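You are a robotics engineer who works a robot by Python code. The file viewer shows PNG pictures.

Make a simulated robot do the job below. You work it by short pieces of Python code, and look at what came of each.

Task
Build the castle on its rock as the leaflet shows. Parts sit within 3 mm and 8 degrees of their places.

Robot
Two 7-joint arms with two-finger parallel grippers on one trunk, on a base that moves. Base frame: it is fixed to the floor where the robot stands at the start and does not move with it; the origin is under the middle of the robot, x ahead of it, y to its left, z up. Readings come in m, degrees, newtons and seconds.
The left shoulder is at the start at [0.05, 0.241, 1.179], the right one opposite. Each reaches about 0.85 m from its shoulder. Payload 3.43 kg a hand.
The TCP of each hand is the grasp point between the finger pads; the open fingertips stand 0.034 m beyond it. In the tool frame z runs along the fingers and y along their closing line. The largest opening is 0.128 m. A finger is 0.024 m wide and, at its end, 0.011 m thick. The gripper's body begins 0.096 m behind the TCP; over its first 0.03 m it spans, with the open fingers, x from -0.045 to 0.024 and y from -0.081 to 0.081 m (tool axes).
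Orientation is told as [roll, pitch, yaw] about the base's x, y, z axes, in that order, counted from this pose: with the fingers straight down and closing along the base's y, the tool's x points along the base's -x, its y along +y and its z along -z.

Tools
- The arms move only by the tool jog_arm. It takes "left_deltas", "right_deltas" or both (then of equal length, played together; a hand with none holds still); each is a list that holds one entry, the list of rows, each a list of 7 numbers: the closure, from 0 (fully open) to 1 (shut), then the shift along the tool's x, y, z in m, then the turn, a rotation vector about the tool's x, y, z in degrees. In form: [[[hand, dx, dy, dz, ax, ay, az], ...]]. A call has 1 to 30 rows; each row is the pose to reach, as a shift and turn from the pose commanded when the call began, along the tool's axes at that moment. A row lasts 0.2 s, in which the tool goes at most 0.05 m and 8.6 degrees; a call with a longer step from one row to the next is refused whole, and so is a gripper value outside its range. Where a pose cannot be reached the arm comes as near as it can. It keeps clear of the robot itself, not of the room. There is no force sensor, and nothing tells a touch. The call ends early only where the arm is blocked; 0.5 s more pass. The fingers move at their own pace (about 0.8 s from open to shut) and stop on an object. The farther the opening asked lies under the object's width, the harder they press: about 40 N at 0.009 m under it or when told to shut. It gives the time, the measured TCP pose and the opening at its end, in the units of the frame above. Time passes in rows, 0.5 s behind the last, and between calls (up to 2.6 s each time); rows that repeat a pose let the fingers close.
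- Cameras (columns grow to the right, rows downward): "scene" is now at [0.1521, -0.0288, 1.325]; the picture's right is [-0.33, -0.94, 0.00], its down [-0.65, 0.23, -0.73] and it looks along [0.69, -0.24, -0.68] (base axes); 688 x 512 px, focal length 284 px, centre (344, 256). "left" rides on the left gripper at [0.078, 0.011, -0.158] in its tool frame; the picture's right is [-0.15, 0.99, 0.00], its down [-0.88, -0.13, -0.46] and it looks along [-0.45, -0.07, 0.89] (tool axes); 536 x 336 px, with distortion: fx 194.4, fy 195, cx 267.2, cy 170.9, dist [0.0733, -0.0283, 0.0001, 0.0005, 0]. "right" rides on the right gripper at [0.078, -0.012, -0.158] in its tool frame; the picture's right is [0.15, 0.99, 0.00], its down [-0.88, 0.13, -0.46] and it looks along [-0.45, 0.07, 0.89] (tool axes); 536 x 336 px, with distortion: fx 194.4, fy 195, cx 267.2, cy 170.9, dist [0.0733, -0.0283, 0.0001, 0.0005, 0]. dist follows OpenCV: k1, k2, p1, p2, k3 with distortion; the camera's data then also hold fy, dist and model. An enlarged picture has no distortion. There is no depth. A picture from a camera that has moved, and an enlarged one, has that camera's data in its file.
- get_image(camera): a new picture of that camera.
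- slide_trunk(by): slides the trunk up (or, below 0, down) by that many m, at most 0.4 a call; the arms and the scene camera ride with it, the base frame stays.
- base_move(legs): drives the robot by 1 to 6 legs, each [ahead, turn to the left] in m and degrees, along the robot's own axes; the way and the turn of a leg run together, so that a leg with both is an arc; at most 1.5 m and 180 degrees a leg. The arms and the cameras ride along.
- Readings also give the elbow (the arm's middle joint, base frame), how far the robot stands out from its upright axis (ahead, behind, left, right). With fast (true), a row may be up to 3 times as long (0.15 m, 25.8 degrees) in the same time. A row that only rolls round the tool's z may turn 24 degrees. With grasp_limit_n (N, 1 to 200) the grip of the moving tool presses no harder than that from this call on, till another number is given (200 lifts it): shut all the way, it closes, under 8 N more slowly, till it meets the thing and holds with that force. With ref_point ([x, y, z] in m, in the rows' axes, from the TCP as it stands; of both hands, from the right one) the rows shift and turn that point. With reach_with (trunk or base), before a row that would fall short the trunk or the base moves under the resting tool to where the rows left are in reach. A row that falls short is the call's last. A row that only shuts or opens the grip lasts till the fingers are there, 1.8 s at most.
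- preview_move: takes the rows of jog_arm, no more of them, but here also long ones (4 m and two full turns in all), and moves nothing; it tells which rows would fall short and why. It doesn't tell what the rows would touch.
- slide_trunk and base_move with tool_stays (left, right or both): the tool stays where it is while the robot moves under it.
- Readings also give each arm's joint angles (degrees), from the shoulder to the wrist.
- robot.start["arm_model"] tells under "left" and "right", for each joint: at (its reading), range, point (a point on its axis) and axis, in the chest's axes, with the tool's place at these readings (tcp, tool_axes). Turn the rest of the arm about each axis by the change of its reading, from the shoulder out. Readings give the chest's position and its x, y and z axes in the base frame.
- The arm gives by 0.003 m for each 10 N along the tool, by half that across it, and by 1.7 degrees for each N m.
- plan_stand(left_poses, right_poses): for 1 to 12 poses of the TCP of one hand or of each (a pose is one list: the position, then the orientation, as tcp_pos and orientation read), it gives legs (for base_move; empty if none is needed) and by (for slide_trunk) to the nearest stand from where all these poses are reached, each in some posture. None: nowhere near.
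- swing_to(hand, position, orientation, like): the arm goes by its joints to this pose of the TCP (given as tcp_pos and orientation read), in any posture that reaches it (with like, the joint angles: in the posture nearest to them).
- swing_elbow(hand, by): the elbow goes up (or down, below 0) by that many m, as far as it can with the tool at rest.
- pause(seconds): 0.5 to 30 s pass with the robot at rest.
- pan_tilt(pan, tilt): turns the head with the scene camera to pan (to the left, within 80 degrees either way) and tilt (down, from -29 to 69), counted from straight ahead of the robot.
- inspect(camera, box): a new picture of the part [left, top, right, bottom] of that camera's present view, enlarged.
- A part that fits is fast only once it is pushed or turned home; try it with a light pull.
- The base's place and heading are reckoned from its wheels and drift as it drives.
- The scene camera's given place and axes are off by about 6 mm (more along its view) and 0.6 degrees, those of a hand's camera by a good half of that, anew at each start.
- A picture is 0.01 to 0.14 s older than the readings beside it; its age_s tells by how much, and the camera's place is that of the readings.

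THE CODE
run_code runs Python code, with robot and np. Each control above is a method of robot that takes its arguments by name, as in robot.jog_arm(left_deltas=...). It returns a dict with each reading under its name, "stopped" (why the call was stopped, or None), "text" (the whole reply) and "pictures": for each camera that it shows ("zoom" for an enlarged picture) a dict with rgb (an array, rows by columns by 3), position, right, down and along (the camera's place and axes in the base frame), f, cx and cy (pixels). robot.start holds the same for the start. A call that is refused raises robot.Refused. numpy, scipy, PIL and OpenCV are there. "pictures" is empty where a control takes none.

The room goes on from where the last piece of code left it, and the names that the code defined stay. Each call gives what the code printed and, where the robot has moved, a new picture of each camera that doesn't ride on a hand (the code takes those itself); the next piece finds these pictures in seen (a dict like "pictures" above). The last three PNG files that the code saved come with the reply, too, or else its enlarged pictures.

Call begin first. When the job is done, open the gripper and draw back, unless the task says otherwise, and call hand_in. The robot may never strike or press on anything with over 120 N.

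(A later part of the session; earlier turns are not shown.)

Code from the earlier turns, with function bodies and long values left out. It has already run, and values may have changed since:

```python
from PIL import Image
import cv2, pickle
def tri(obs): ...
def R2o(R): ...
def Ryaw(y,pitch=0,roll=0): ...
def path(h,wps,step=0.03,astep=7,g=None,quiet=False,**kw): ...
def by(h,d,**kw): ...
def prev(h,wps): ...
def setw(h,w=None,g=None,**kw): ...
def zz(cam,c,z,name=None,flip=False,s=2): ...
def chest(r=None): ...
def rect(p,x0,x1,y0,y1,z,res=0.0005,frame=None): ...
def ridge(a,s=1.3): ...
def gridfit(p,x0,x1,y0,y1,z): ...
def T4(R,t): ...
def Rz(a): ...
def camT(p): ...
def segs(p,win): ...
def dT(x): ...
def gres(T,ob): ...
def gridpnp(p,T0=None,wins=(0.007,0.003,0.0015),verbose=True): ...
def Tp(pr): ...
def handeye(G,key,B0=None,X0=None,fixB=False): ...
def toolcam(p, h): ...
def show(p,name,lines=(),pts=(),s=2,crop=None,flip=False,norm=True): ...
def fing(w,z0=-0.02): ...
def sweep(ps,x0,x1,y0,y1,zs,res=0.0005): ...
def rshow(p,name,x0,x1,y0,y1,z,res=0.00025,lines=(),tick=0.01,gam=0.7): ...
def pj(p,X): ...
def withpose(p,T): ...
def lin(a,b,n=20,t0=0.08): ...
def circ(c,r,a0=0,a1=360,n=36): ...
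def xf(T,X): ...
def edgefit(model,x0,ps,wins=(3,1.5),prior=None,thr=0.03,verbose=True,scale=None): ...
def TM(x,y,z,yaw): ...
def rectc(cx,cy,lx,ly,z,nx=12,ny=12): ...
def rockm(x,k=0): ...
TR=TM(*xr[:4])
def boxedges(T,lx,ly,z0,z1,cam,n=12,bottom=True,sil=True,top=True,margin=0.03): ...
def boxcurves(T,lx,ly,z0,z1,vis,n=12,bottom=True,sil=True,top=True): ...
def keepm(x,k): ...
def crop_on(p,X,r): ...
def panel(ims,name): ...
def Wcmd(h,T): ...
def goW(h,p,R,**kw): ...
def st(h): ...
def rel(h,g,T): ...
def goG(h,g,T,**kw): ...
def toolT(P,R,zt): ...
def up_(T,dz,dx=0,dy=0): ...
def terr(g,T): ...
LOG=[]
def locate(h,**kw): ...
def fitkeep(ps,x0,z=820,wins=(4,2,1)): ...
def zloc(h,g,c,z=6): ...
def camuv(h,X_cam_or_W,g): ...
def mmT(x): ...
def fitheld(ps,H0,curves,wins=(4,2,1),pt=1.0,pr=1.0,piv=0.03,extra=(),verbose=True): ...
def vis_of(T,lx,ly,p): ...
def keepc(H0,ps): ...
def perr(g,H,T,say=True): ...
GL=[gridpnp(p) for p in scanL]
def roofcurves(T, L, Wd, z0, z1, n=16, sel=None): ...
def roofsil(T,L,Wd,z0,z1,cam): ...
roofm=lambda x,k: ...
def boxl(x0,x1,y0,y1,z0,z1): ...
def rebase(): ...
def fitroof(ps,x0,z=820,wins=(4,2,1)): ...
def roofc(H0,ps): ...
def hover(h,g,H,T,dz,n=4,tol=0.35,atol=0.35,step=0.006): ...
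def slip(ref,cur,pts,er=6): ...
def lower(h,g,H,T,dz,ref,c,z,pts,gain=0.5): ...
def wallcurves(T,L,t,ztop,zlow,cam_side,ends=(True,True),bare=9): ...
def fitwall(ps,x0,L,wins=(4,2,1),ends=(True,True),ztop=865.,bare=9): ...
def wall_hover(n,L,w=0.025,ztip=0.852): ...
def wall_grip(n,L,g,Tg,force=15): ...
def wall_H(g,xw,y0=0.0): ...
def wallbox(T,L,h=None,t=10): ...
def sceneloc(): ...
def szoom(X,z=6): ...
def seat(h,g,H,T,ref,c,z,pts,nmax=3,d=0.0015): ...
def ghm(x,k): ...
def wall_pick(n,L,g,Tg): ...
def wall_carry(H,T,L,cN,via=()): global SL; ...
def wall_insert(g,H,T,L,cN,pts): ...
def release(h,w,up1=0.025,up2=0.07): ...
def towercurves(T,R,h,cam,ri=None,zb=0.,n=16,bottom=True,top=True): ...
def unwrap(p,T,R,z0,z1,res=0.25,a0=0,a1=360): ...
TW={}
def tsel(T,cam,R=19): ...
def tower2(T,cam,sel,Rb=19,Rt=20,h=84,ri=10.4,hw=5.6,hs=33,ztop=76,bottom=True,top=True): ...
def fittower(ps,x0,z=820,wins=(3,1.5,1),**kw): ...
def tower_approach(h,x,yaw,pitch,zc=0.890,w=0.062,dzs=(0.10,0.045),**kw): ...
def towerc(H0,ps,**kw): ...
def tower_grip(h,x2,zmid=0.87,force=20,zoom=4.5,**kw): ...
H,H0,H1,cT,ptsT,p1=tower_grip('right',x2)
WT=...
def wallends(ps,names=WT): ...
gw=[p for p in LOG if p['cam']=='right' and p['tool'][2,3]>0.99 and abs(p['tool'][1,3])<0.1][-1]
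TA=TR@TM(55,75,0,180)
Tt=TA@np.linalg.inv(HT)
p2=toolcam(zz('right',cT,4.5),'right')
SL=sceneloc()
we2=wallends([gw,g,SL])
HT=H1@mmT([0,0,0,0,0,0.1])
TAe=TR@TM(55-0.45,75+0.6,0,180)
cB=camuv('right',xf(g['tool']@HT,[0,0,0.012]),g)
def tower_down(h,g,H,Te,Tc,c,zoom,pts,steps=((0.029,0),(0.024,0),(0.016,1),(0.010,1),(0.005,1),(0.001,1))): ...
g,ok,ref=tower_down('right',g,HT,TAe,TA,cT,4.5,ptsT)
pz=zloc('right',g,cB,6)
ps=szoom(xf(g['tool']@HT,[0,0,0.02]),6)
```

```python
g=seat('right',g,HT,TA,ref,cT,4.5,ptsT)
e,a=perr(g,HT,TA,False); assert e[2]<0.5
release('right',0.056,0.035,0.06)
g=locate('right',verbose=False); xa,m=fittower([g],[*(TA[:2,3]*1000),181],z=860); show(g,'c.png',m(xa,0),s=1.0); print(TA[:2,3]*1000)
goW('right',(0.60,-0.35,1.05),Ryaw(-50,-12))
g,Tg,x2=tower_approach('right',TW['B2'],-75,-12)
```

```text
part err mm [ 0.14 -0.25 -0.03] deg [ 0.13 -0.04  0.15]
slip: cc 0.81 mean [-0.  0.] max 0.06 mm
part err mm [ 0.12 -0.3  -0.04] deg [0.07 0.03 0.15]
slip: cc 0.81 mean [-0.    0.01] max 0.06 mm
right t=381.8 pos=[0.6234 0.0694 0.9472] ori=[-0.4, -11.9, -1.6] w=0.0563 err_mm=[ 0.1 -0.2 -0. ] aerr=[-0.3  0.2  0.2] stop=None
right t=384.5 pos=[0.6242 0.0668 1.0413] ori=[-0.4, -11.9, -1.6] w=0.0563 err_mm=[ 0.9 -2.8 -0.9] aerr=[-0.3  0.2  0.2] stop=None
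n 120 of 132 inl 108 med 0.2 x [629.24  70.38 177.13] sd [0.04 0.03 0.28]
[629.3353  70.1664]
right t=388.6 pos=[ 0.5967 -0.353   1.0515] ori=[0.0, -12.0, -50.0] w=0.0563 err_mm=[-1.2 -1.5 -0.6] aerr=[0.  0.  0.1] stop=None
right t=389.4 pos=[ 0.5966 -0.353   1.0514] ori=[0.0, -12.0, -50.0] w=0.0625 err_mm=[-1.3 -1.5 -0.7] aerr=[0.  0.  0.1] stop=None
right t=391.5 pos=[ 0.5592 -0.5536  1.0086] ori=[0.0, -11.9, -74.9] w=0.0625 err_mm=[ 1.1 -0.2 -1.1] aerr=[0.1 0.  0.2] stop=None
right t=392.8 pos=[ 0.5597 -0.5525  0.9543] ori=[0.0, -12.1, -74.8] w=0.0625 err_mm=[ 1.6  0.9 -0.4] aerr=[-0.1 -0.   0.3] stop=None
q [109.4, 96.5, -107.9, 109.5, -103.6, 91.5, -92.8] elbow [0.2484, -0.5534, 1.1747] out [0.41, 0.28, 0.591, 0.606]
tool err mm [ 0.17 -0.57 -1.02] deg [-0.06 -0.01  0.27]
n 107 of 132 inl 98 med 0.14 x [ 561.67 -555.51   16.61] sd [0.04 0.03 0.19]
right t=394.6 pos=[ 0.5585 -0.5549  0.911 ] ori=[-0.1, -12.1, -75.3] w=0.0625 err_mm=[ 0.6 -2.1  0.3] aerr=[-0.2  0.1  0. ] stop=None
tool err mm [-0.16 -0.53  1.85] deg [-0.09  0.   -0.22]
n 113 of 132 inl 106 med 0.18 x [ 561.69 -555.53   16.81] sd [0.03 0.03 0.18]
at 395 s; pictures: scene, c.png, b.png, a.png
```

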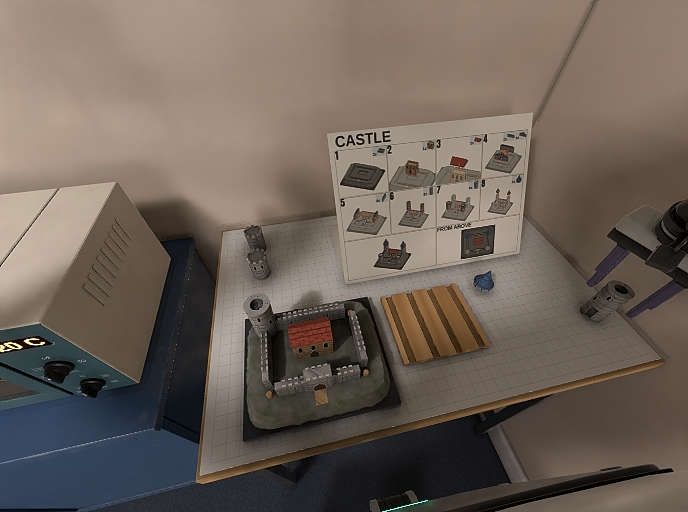

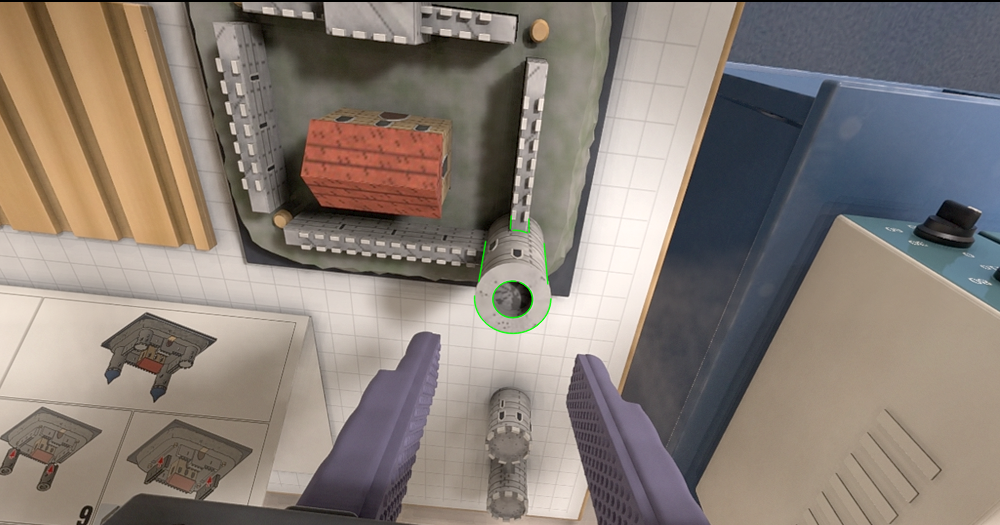

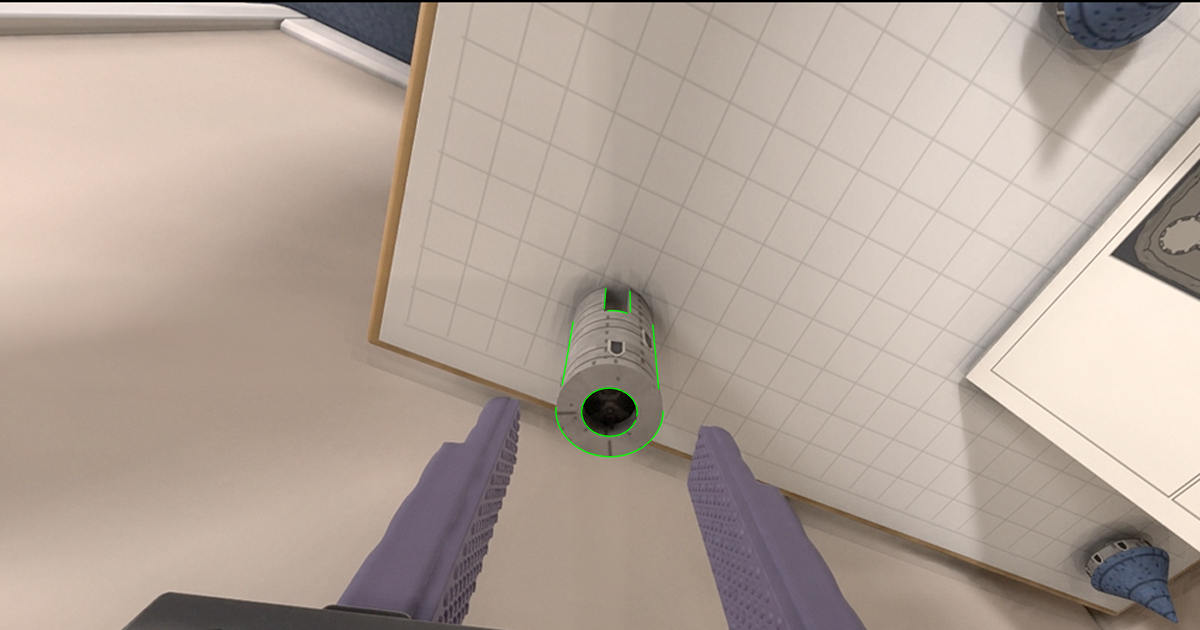

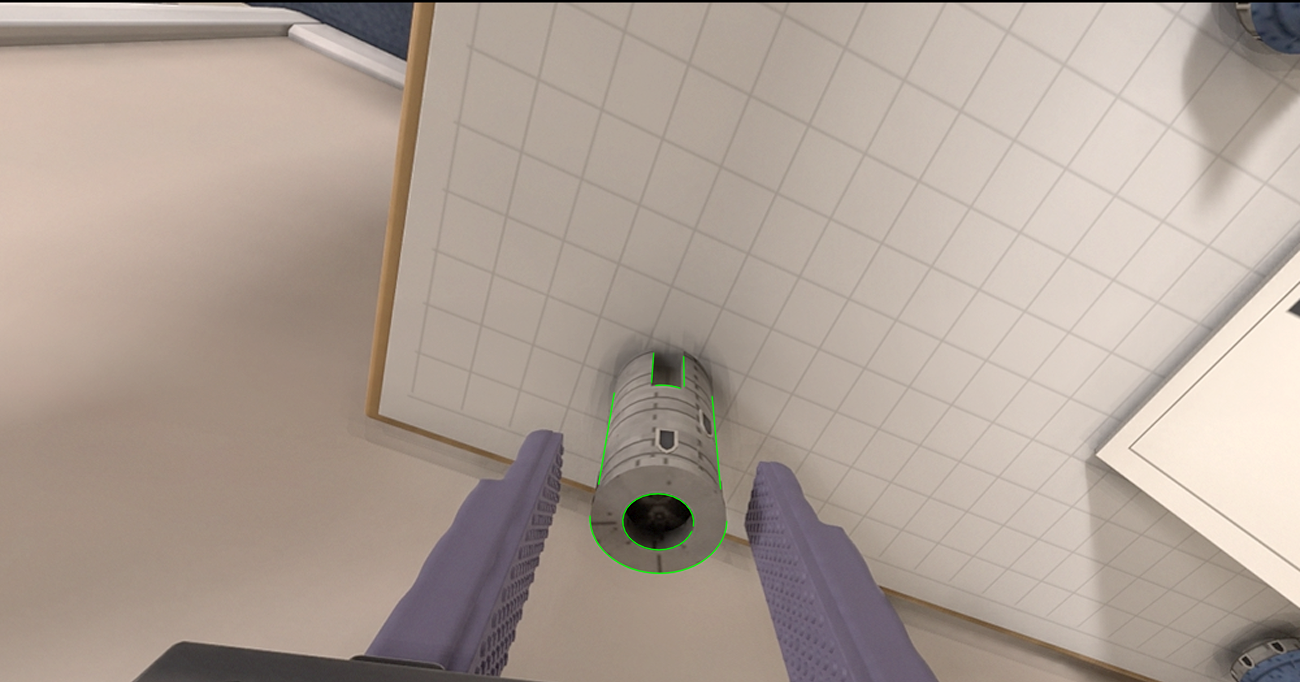

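```python
H,H0,H1,cT,ptsT,p1=tower_grip('right',x2); HT=H1
TB=TR@TM(55,-75,0,90); Tt=TB@np.linalg.inv(HT); print(Tt[:3,3],R2o(Tt[:3,:3]))
by('right',(0.01,0.02,0.09),step=0.025)
path('right',[Wcmd('right',T4(Ryaw(-50,-12),[0.61,-0.40,1.04])),Wcmd('right',up_(Tt,0.09))]); goW('right',up_(Tt,0.065)[:3,3],Tt[:3,:3],step=0.015); st('right')
g=locate('right'); perr(g,HT,TB)
p2=toolcam(zz('right',cT,4.5),'right'); H2,x,m=fitheld([p2],H,towerc(H,[p2]),pt=0.3,pr=0.5,piv=0.05)
SL=sceneloc(); ps=szoom(xf(g['tool']@HT,[0,0,-0.01]),6)
show(ps,'b.png',towerc(g['tool']@HT,[ps])(g['tool']@HT,0,[]),s=2)
def endfit(ps,n,s,say=True):
    T,L=WT[n]
    m=lambda x,k: wallcurves(T@TM(x[0],x[1],0,0),L,9.7,30.8,0,0,ends=(s<0,s>0),bare=8)
    x=edgefit(m,[0,0],ps,wins=(0.0012*ps[0]['f']/0.33+1,1),verbose=False); d=TR[:3,:3].T@T[:3,:3]@np.r_[x,0]
    if say: print(n,s,'end offset in rock frame',np.round(d[:2],2))
    return d[:2],m(x,0)
pw=zloc('right',g,camuv('right',xf(TR,[0.045,-0.065,0.03]),g),6)
Ls=[]
for n,s in (('back',1),('right',1)):
    endfit([ps],n,s); endfit([pw],n,s); d,c=endfit([ps,pw],n,s); Ls+=c
show(pw,'a.png',Ls,s=2.5)
```

```text
right t=396.6 pos=[ 0.5584 -0.5547  0.9112] ori=[-0.1, -12.1, -75.3] w=0.039 err_mm=[ 0.5 -1.9  0.5] aerr=[-0.2  0.1  0. ] stop=None
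n 113 of 132 inl 87 med 0.32 x [ 561.45 -555.74   16.13] sd [0.03 0.02 0.12]
H [15.5354  0.2251 88.2021] [ -0.0527 -12.084  -91.3353]
n 124 of 132 inl 109 med 0.18 x [ 0.06  0.02  0.03 -0.06 -0.26  0.59] sd [0.02 0.07 0.09 0.07 0.04 0.14]
right t=398.2 pos=[ 0.5591 -0.5548  0.9428] ori=[-0.1, -12.1, -75.3] w=0.039 err_mm=[ 1.2 -2.   2.1] aerr=[-0.2  0.1  0. ] stop=None
n 126 of 132 inl 114 med 0.24 x [ 0.05 -0.02 -0.02 -0.06 -0.22  0.56] sd [0.03 0.07 0.09 0.07 0.06 0.17]
slip: cc 0.97 mean [-0.  0.] max 0.02 mm
[ 0.6287 -0.0798  0.9496] [ -0.2823 -12.0329  -0.8424]
right t=399.5 pos=[ 0.5698 -0.534   1.0324] ori=[-0.1, -12.0, -75.3] w=0.039 err_mm=[ 1.9 -1.2  1.7] aerr=[-0.1  0.1  0. ] stop=None
right t=403.1 pos=[ 0.6283 -0.0813  1.0406] ori=[-0.7, -12.0, -0.7] w=0.039 err_mm=[ 1.3  0.  -1.1] aerr=[-0.4  0.   0.2] stop=None
right t=403.9 pos=[ 0.6273 -0.0821  1.0168] ori=[-0.5, -12.0, -0.8] w=0.039 err_mm=[ 0.3 -0.8  0.1] aerr=[-0.2  0.   0.1] stop=None
q [107.4, 28.4, -96.7, 115.6, -87.4, 84.8, -92.9] elbow [0.5342, -0.3746, 1.2679] out [0.434, 0.28, 0.59, 0.43]
n=229 inl=228 rms=0.055 shift=[ 0.3  0.5 -0.9] rot=[-0.05  0.04  0.01] sd=[0.05 0.03 0.01]
tool W [ 629.1106  -80.0067 1013.9413] [ -0.5473 -11.9595  -0.6811]
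part err mm [-0.61 -0.28 64.38] deg [0.08 0.26 0.11]
n 127 of 132 inl 107 med 0.27 x [ 0.05  0.03 -0.02  0.04 -0.25  0.54] sd [0.03 0.07 0.1  0.08 0.06 0.18]
n=692 inl=679 rms=0.053 shift=[-0.1  0.1  0. ] rot=[ 0.01  0.   -0.02] sd=[0.03 0.04 0.01]
back 1 end offset in rock frame [-0.26  0.15]
back 1 end offset in rock frame [0.02 0.77]
back 1 end offset in rock frame [-0.07  0.16]
right 1 end offset in rock frame [-1.02  0.58]
right 1 end offset in rock frame [-0.88  0.87]
right 1 end offset in rock frame [-0.93  0.81]
at 404 s; pictures: scene, b.png, a.png
```

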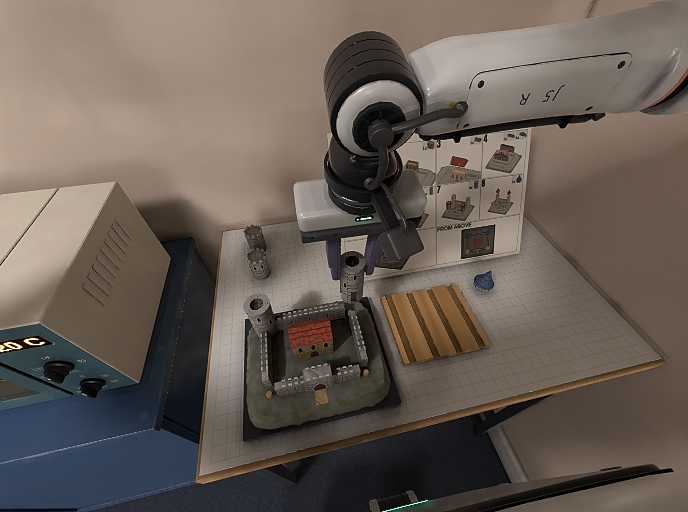

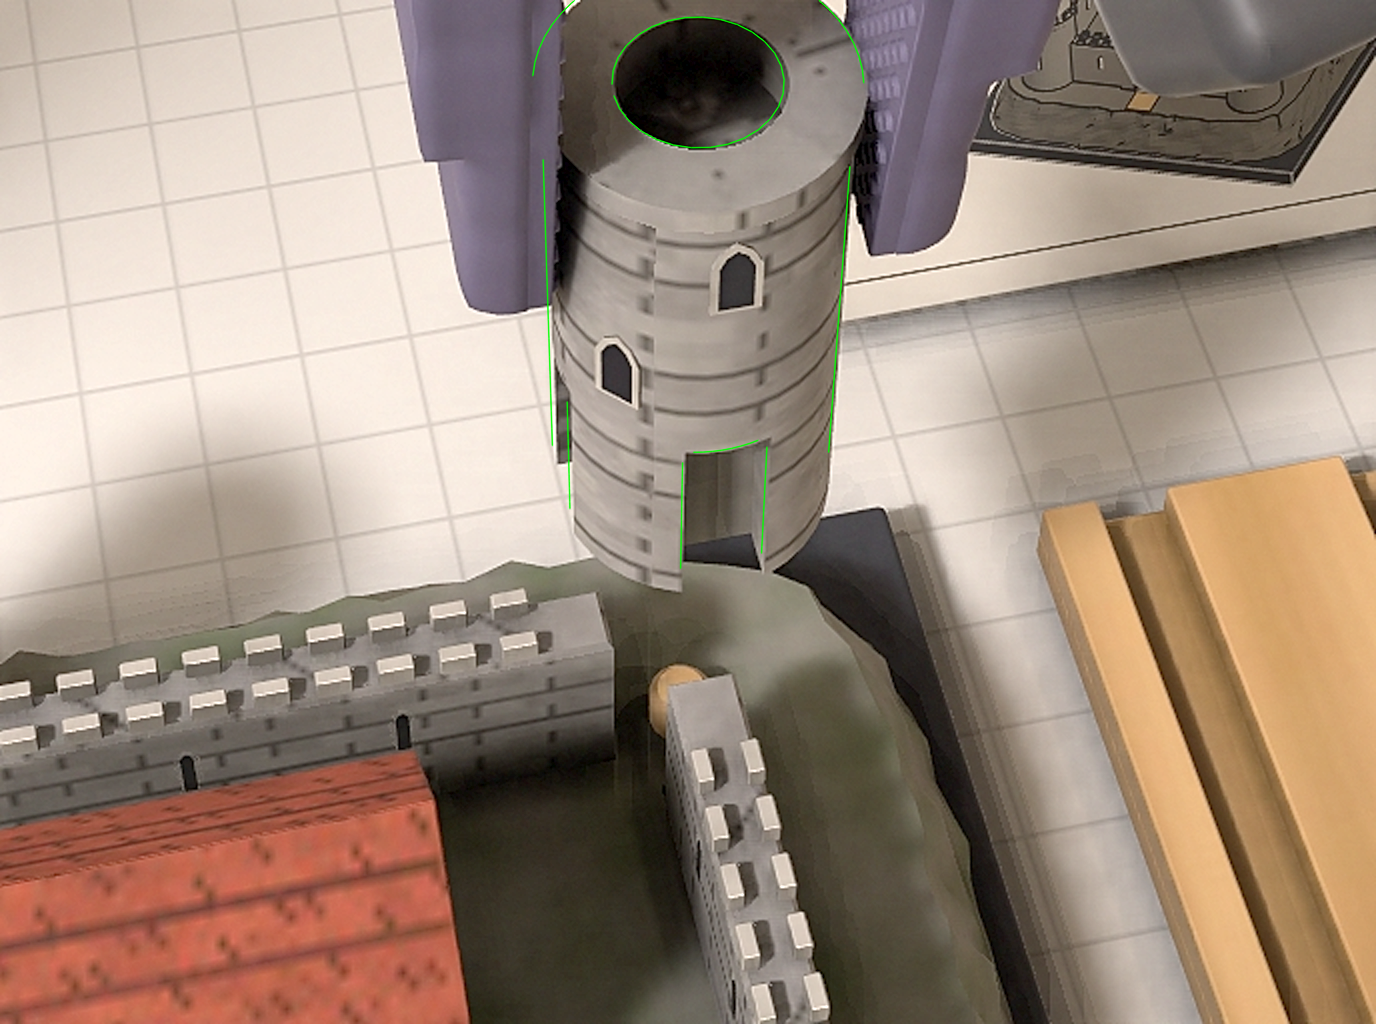

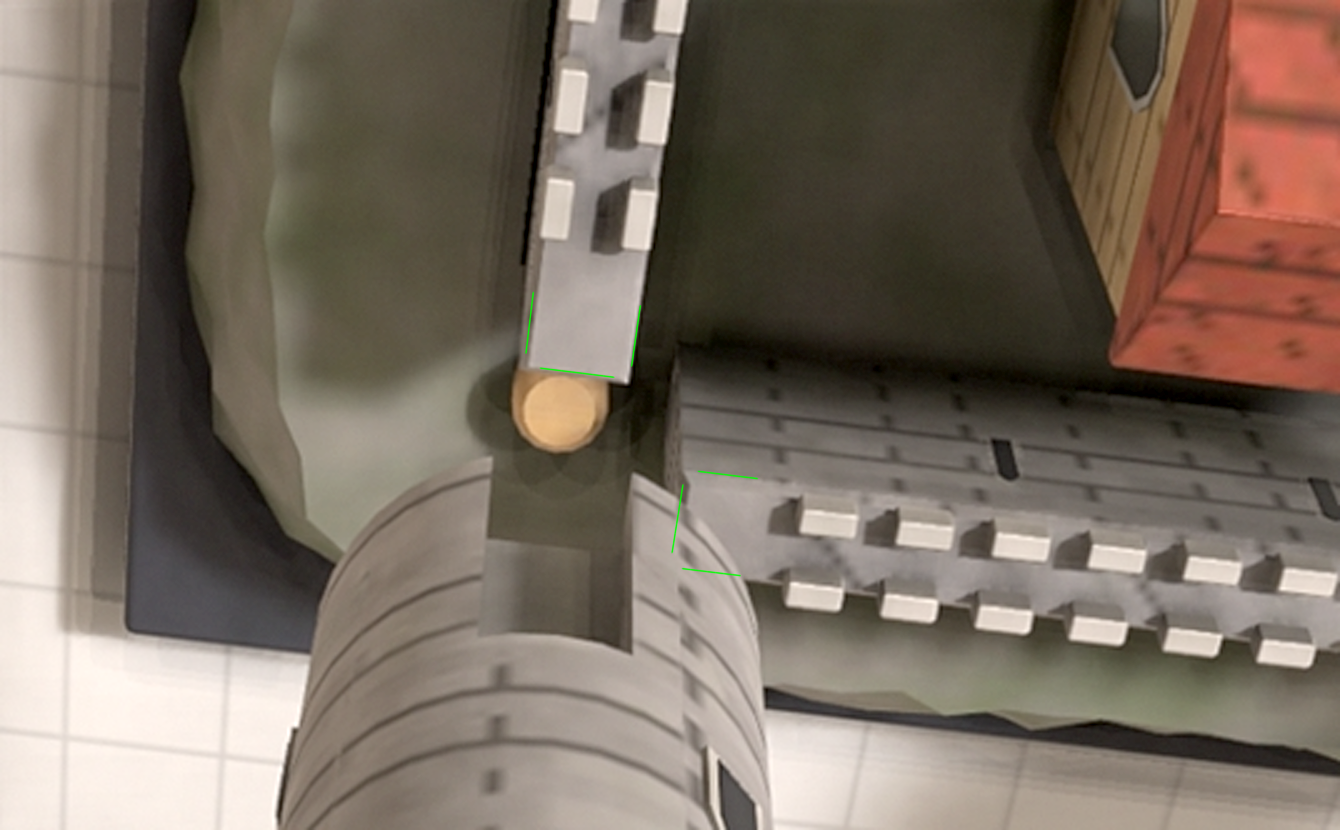

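```python
TBe=TR@TM(55-0.1,-75+0.45,0,90)
goG('right',g,up_(TBe,0.042)@np.linalg.inv(HT),step=0.008,quiet=True); g=locate('right',verbose=False); perr(g,HT,TBe)
g=hover('right',g,HT,TBe,0.0332,n=6,tol=0.4,atol=0.5)
cB=camuv('right',xf(g['tool']@HT,[0,0,0.012]),g)
pz=zloc('right',g,cB,6); show(pz,'c.png',s=2)
g,ok,ref=tower_down('right',g,HT,TBe,TB,cT,4.5,ptsT)
pz=zloc('right',g,cB,6); show(pz,'a.png',s=2)
ps=szoom(xf(g['tool']@HT,[0,0,0.02]),6); show(ps,'b.png',s=2.5,crop=(170,100,520,400))
```

```text
part err mm [ 0.4  -0.37 43.36] deg [-0.08 -0.23  0.14]
part err mm [-0.21  0.74 32.57] deg [ 0.08  0.14 -0.2 ]
part err mm [-0.25  0.68 32.58] deg [ 0.07  0.14 -0.21]
part err mm [-0.3   0.59 33.26] deg [ 0.07  0.13 -0.21]
part err mm [-0.56 -0.37 33.37] deg [ 0.08  0.13 -0.21]
part err mm [-0.52 -0.37 33.39] deg [ 0.08  0.13 -0.21]
part err mm [-0.51 -0.38 33.4 ] deg [ 0.08  0.14 -0.21]
part err mm [-0.43  0.11 28.8 ] deg [ 0.06  0.14 -0.2 ]
slip: cc 0.94 mean [0.01 0.01] max 0.06 mm
part err mm [-0.36 -0.08 23.79] deg [ 0.09  0.13 -0.19]
slip: cc 0.92 mean [0.01 0.  ] max 0.08 mm
part err mm [ 0.18  0.1  15.75] deg [ 0.   -0.13  0.13]
slip: cc 0.87 mean [ 0.   -0.01] max 0.04 mm
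part err mm [ 0.19  0.4  10.38] deg [ 0.01 -0.13  0.15]
slip: cc 0.87 mean [-0.   -0.01] max 0.04 mm
part err mm [ 0.76 -0.27  4.78] deg [ 0.   -0.14  0.14]
slip: cc 0.85 mean [-0.01  0.01] max 0.07 mm
part err mm [0.47 0.43 1.33] deg [ 0.01 -0.14  0.14]
slip: cc 0.85 mean [-0.03  0.  ] max 0.13 mm
at 420 s; pictures: scene, c.png, a.png, b.png
```

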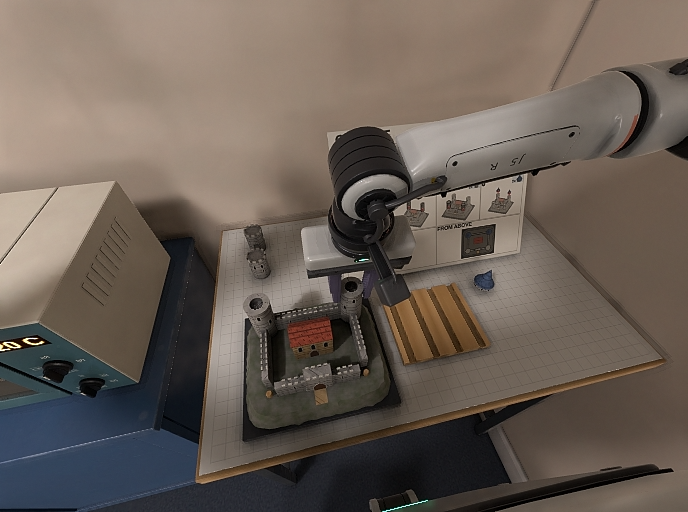

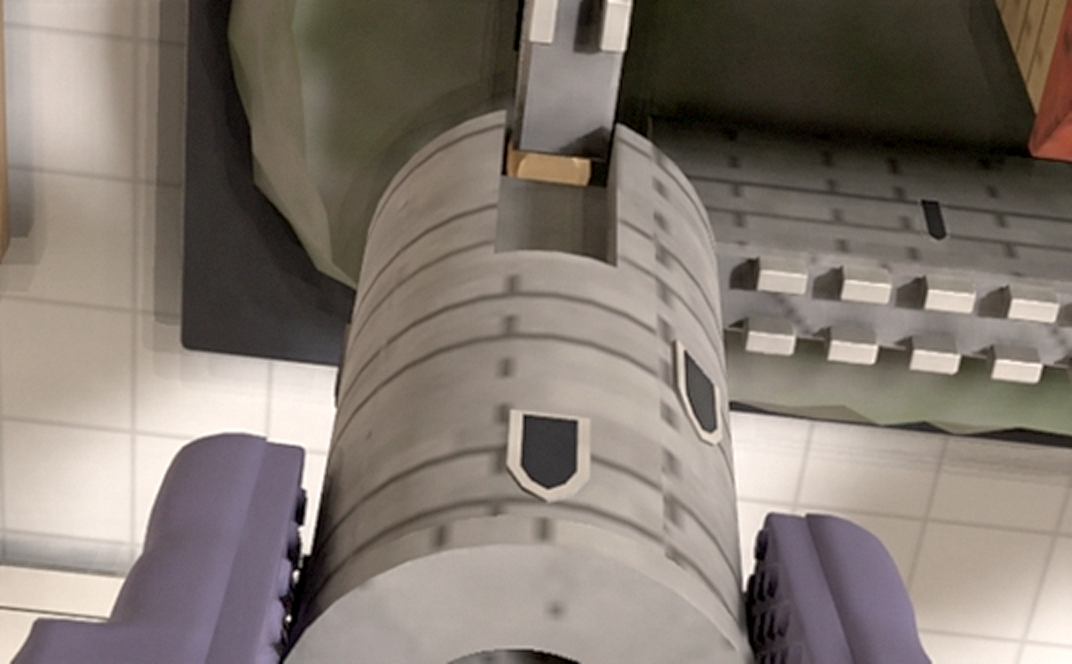

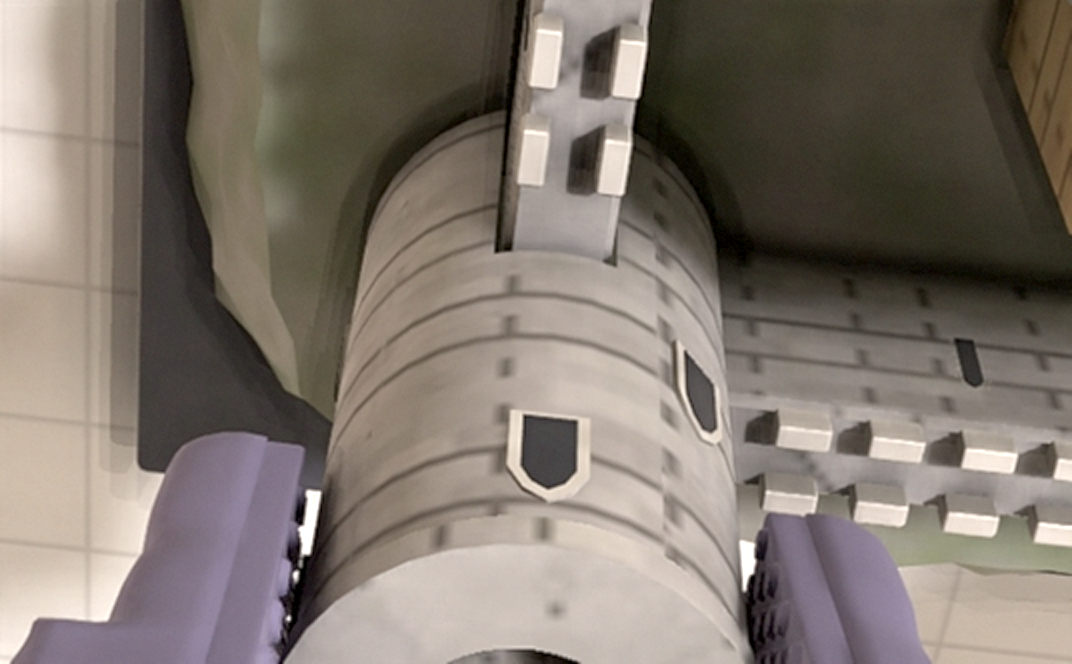

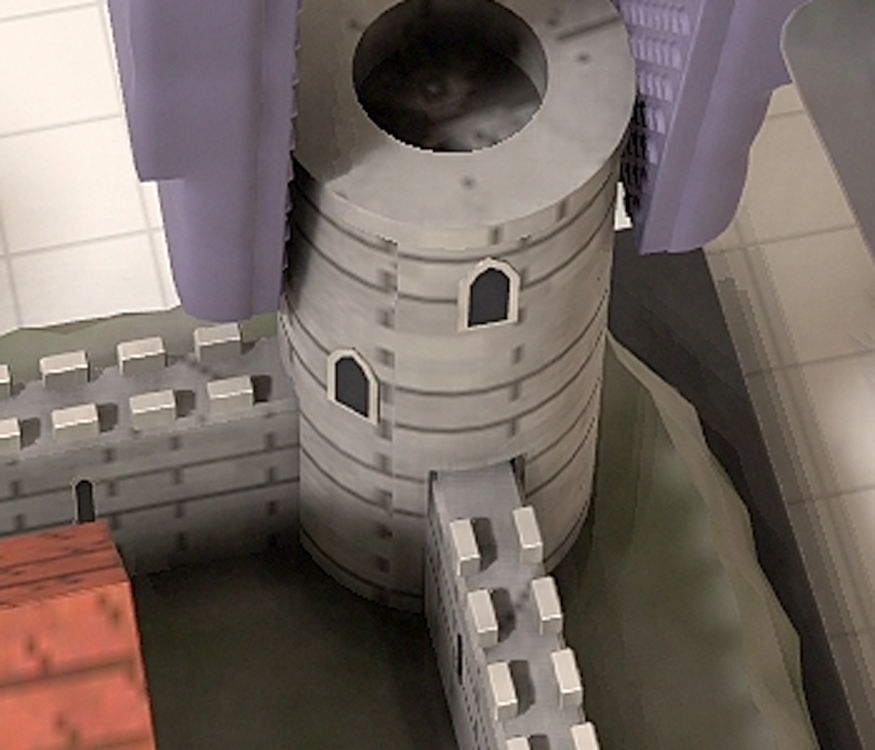

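```python
g=seat('right',g,HT,TB,ref,cT,4.5,ptsT)
e,a=perr(g,HT,TB,False); assert e[2]<0.5
release('right',0.056,0.035,0.06)
g=locate('right',verbose=False); xb,m=fittower([g],[*(TB[:2,3]*1000),91],z=860); print(TB[:2,3]*1000)
goW('right',(0.62,-0.30,1.06),Ryaw(-10,-5))
print(tri([(GL[2],(476,248)),(GL[3],(542,243)),(GL[6],(410,259))]),tri([(GL[2],(551,348)),(GL[3],(510,357)),(GL[6],(289,290))]))
panel([show(GL[k],None,crop=crop_on(GL[k],[0.83,0.105,0.85],130),s=2.3) for k in (2,3,6)],'a.png')
```

```text
part err mm [ 0.46  0.3  -0.14] deg [-0.01 -0.13  0.14]
slip: cc 0.84 mean [-0.03 -0.  ] max 0.14 mm
part err mm [ 0.46  0.28 -0.18] deg [-0.07 -0.04  0.14]
slip: cc 0.84 mean [-0.03 -0.  ] max 0.14 mm
right t=423.2 pos=[ 0.6265 -0.0804  0.9503] ori=[-0.3, -12.1, -0.8] w=0.0562 err_mm=[-0.2  0.2 -0.4] aerr=[-0.2  0.   0.1] stop=None
right t=426.0 pos=[ 0.625  -0.0818  1.046 ] ori=[-0.2, -12.1, -0.8] w=0.0562 err_mm=[-1.7 -1.2  0.3] aerr=[-0.1  0.   0.1] stop=None
n 129 of 132 inl 108 med 0.21 x [631.41 -79.4   88.28] sd [0.05 0.04 0.3 ]
[631.9551 -79.8107]
right t=428.5 pos=[ 0.6165 -0.3026  1.063 ] ori=[0.3, -5.1, -9.8] w=0.0562 err_mm=[-1.4 -1.1  0.9] aerr=[ 0.3 -0.2  0.3] stop=None
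(array([0.7931, 0.0869, 0.8759]), array([0.0003, 0.0004, 0.0006])) (array([0.871 , 0.0947, 0.8774]), array([0.0009, 0.0008, 0.0015]))
at 428 s; pictures: scene, a.png
```

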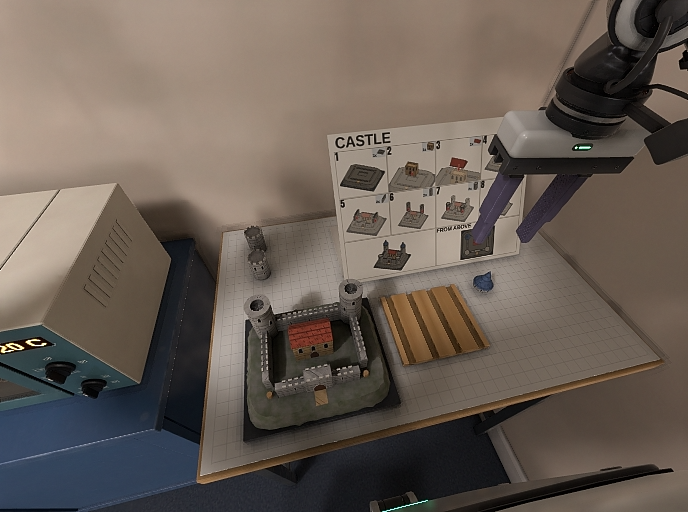

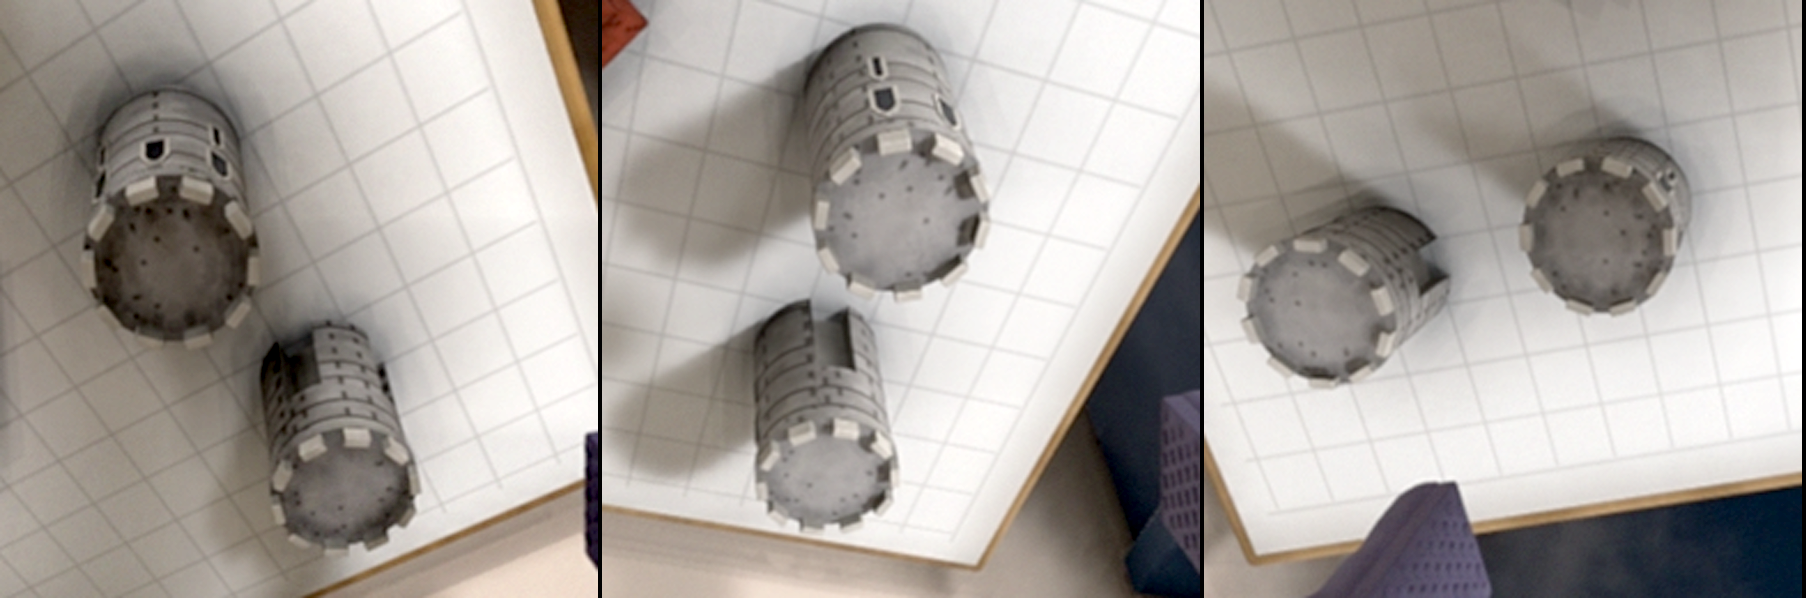

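```python
goW('left',(0.70,0.14,1.08),Ryaw(17,-10))
goW('left',(0.82,0.09,0.98),Ryaw(17,-15)); st('left'); V1=locate('left',verbose=False)
prev('left',[Wcmd('left',T4(Ryaw(115,-12),[0.79,0.10,0.97]))])
goW('left',(0.78,0.11,0.97),Ryaw(115,-12)); st('left'); V2=locate('left',verbose=False)
zC=zloc('left',V2,camuv('left',[0.793,0.087,0.85],V2),6)
def short2(T,cam,sel,Rb=19,h=56,hw=5.6,hs=33,**kw):
    cs=tower2(T,cam,sel,Rb,20,h,None,hw,hs,ztop=h-6,top=False)
    c=xf(np.linalg.inv(T),np.array(cam))*1000; az=np.degrees(np.arctan2(c[1],c[0])); ha=np.degrees(np.arccos(min(0.999,Rb/np.hypot(c[0],c[1]))))
    return cs
def arcs_for(T,cam,Rb=19):
    c=xf(np.linalg.inv(T),np.array(cam))*1000; az=np.degrees(np.arctan2(c[1],c[0])); ha=np.degrees(np.arccos(min(0.999,Rb/np.hypot(c[0],c[1]))))
    out=[]
    for a in np.arange(az-ha+4,az+ha-18,15):
        if all(abs((b-k+180)%360-180)>21 for k in (0,90) for b in (a,a+7,a+14)): out.append((a,a+14))
    return out
def shortc(H0,ps,**kw):
    sel=[tsel(H0,p['position']) for p in ps]; ar=[arcs_for(H0,p['position']) for p in ps]
    return lambda T,k,e: short2(T,ps[k]['position'],sel[k])+[xf(T,circ((0,0,0),19,a,b,6)/1000) for a,b in ar[k]]
def fitshort(ps,x0,z=820,wins=(3,1.5,1)):
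    c=shortc(TM(x0[0],x0[1],z,x0[2]),ps); x0=np.array(x0[:3],float)
    m=lambda x,k: c(TM(x[0],x[1],z,x[2]),k,[])
    return edgefit(m,x0,ps,wins=wins,prior=lambda x:np.array([(x[2]-x0[2])*0.02])),m
Image.fromarray(cv2.resize(np.vstack([unwrap(p,TM(793,87,820,0),19,-3,60,0.35) for p in (zC,V1,GL[2])]+[unwrap(p,TM(871,94.7,820,0),19,-3,60,0.35) for p in (V1,GL[2])]),None,fx=1.5,fy=1.5)).save('a.png')
show(V2,'b.png',s=1.2)
```

```text
left t=430.8 pos=[0.6992 0.1385 1.08  ] ori=[0.3, -10.1, 17.0] w=0.0863 err_mm=[ 0.5  0.1 -2.1] aerr=[ 0.3 -0.   0.2] stop=None
left t=432.4 pos=[0.8201 0.0887 0.9796] ori=[0.2, -14.6, 17.0] w=0.0863 err_mm=[ 1.5  0.5 -2.5] aerr=[0.1 0.4 0.2] stop=None
q [102.7, 14.8, -107.0, 70.4, -87.9, 77.1, -107.3] elbow [0.5719, 0.2962, 1.2468] out [0.636, 0.28, 0.373, 0.578]
every row is in reach
left t=436.3 pos=[0.7794 0.1087 0.9703] ori=[0.0, -12.1, 114.9] w=0.0863 err_mm=[ 0.7  0.5 -1.8] aerr=[0.1 0.  0. ] stop=None
q [101.2, 7.7, -109.8, 55.2, -74.4, 93.2, -20.1] elbow [0.5754, 0.258, 1.2372] out [0.642, 0.28, 0.337, 0.578]
at 437 s; pictures: scene, a.png, b.png
```

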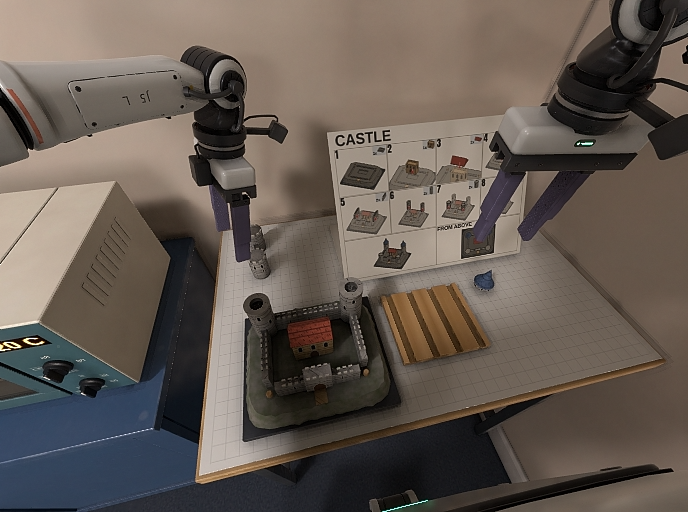

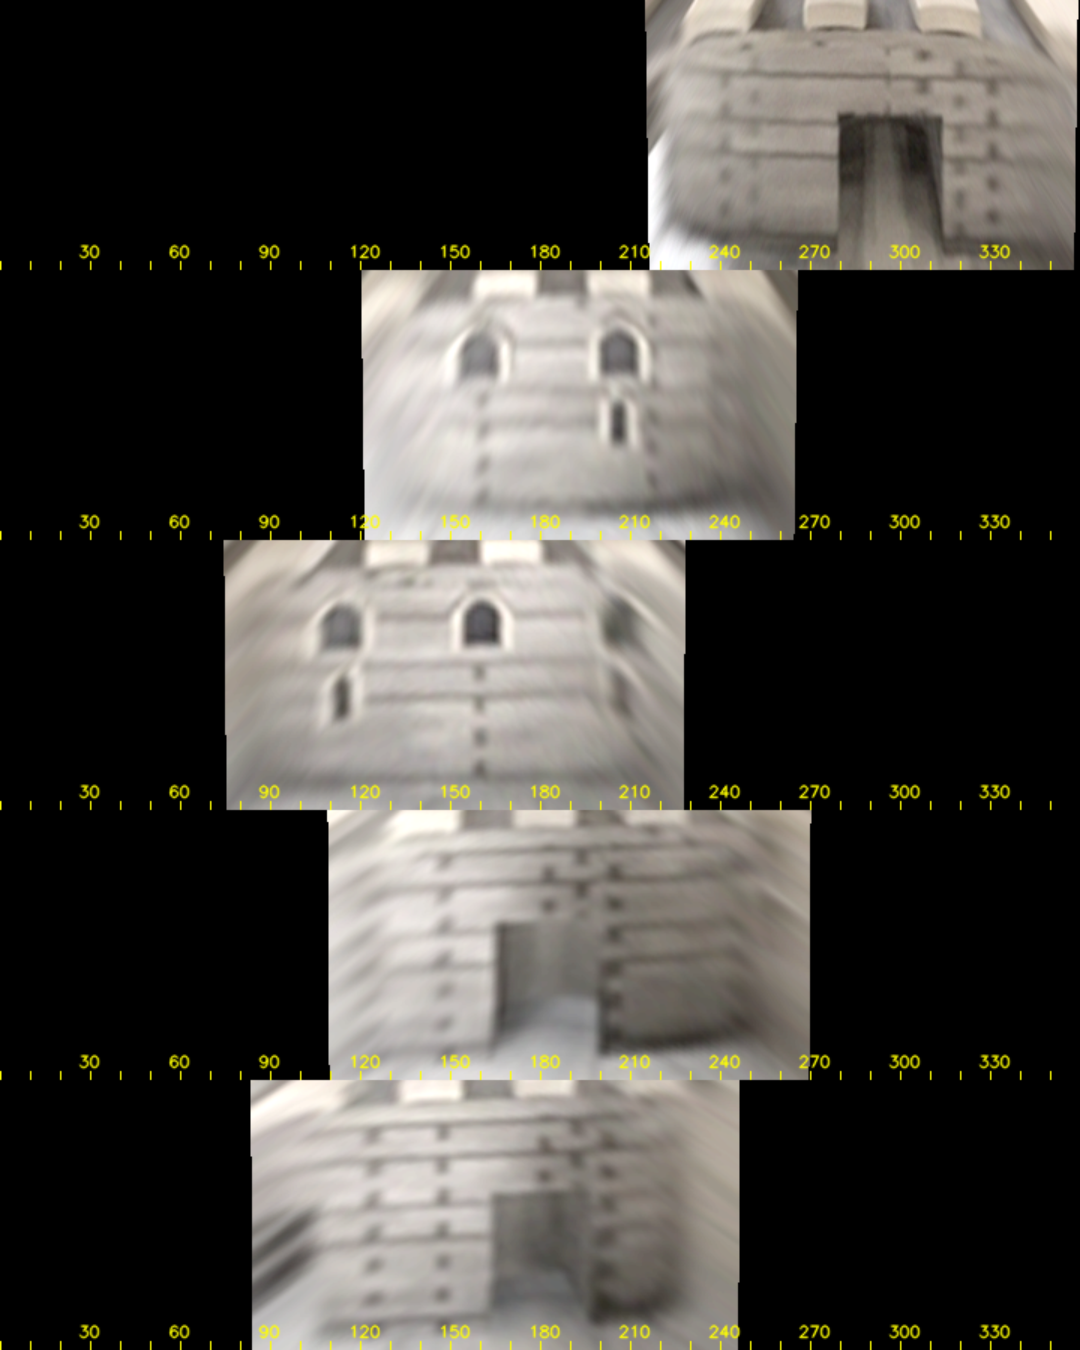

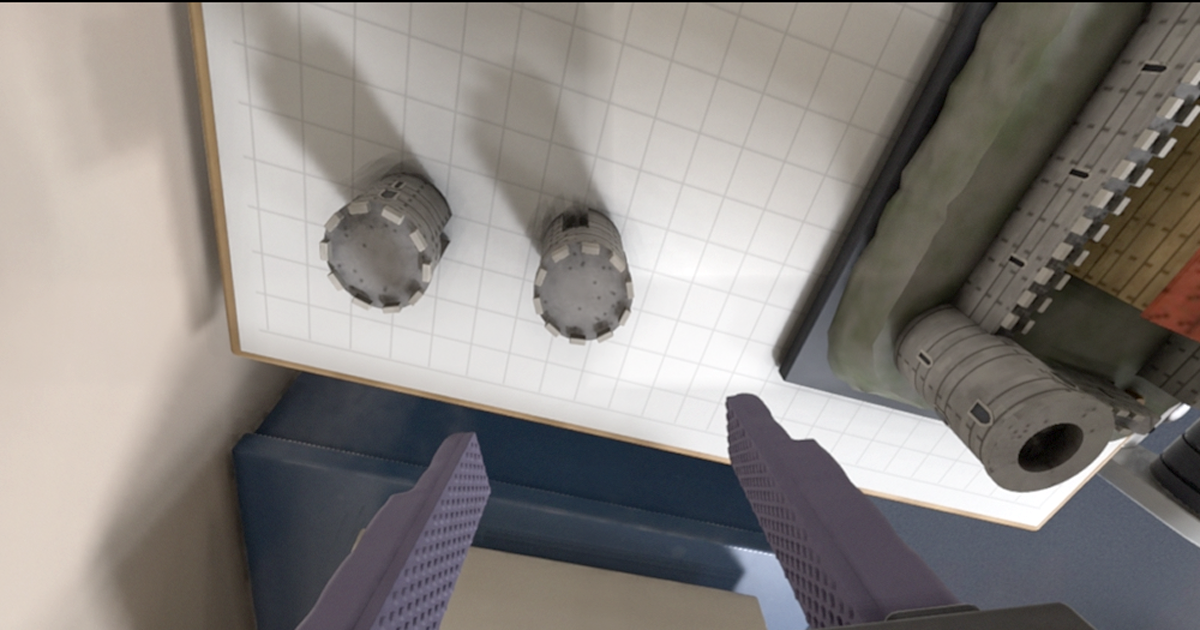

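```python
xC,m=fitshort([zC,V1,GL[2],GL[3]],[793,87,295.3]); 
xD,m2=fitshort([V1,V2,GL[2],GL[3]],[871,94.7,91.5])
panel([show(zC,None,m(xC,0),s=1.6),show(V1,None,m2(xD,0),crop=crop_on(V1,[0.871,0.095,0.85],90),s=3)],'c.png')
def short_approach(x,yaw,pitch,h='left',w=0.058):
    Tg=toolT([x[0]/1000,x[1]/1000,0.873],Ryaw(yaw,pitch),0.025)
    setw(h,w); goW(h,up_(Tg,0.07)[:3,3],Tg[:3,:3]); goW(h,up_(Tg,0.035)[:3,3],Tg[:3,:3],step=0.015); st(h)
    g=locate(h,verbose=False); terr(g,up_(Tg,0.035)); x2,m=fitshort([g],x); show(g,'b.png',m(x2,0),s=1.0)
    assert np.abs(x2[:2]-x[:2]).max()<1.0
    goG(h,g,Tg,step=0.01); g=locate(h,verbose=False); terr(g,Tg); x2,m=fitshort([g],x); show(g,'a.png',m(x2,0),s=1.3)
    return g,Tg,x2
g,Tg,x2=short_approach(xC,112,-12)
```

```text
n 293 of 372 inl 233 med 0.28 x [793.47  87.16 294.98] sd [0.02 0.02 0.09]
n 395 of 418 inl 326 med 0.27 x [872.15  95.59  94.14] sd [0.04 0.03 0.13]
left t=438.9 pos=[0.7801 0.1089 0.9708] ori=[0.0, -12.1, 114.8] w=0.058 err_mm=[ 1.4  0.7 -1.3] aerr=[ 0.1  0.  -0.1] stop=None
left t=439.7 pos=[0.7934 0.0818 0.9685] ori=[0.3, -12.3, 111.7] w=0.058 err_mm=[-0.6  1.3 -1.1] aerr=[ 0.2  0.4 -0.1] stop=None
left t=440.8 pos=[0.7928 0.0812 0.9341] ori=[0.2, -12.3, 111.7] w=0.058 err_mm=[-1.2  0.7 -0.5] aerr=[ 0.2  0.3 -0.2] stop=None
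q [95.9, 0.2, -110.4, 44.3, -76.2, 91.4, -25.9] elbow [0.5778, 0.2202, 1.2086] out [0.656, 0.28, 0.298, 0.578]
tool err mm [-1.    0.03  0.15] deg [ 0.07  0.16 -0.07]
n 105 of 108 inl 83 med 0.33 x [793.27  87.45 295.74] sd [0.05 0.05 0.25]
left t=442.4 pos=[0.7949 0.0799 0.8983] ori=[-0.2, -11.8, 111.9] w=0.058 err_mm=[-0.2 -0.6 -1.1] aerr=[-0.  -0.1 -0.1] stop=None
tool err mm [ 0.77 -0.56 -1.12] deg [-0.01 -0.33 -0.07]
n 105 of 108 inl 87 med 0.29 x [793.12  87.36 296.29] sd [0.05 0.06 0.19]
at 443 s; pictures: scene, c.png, b.png, a.png
```

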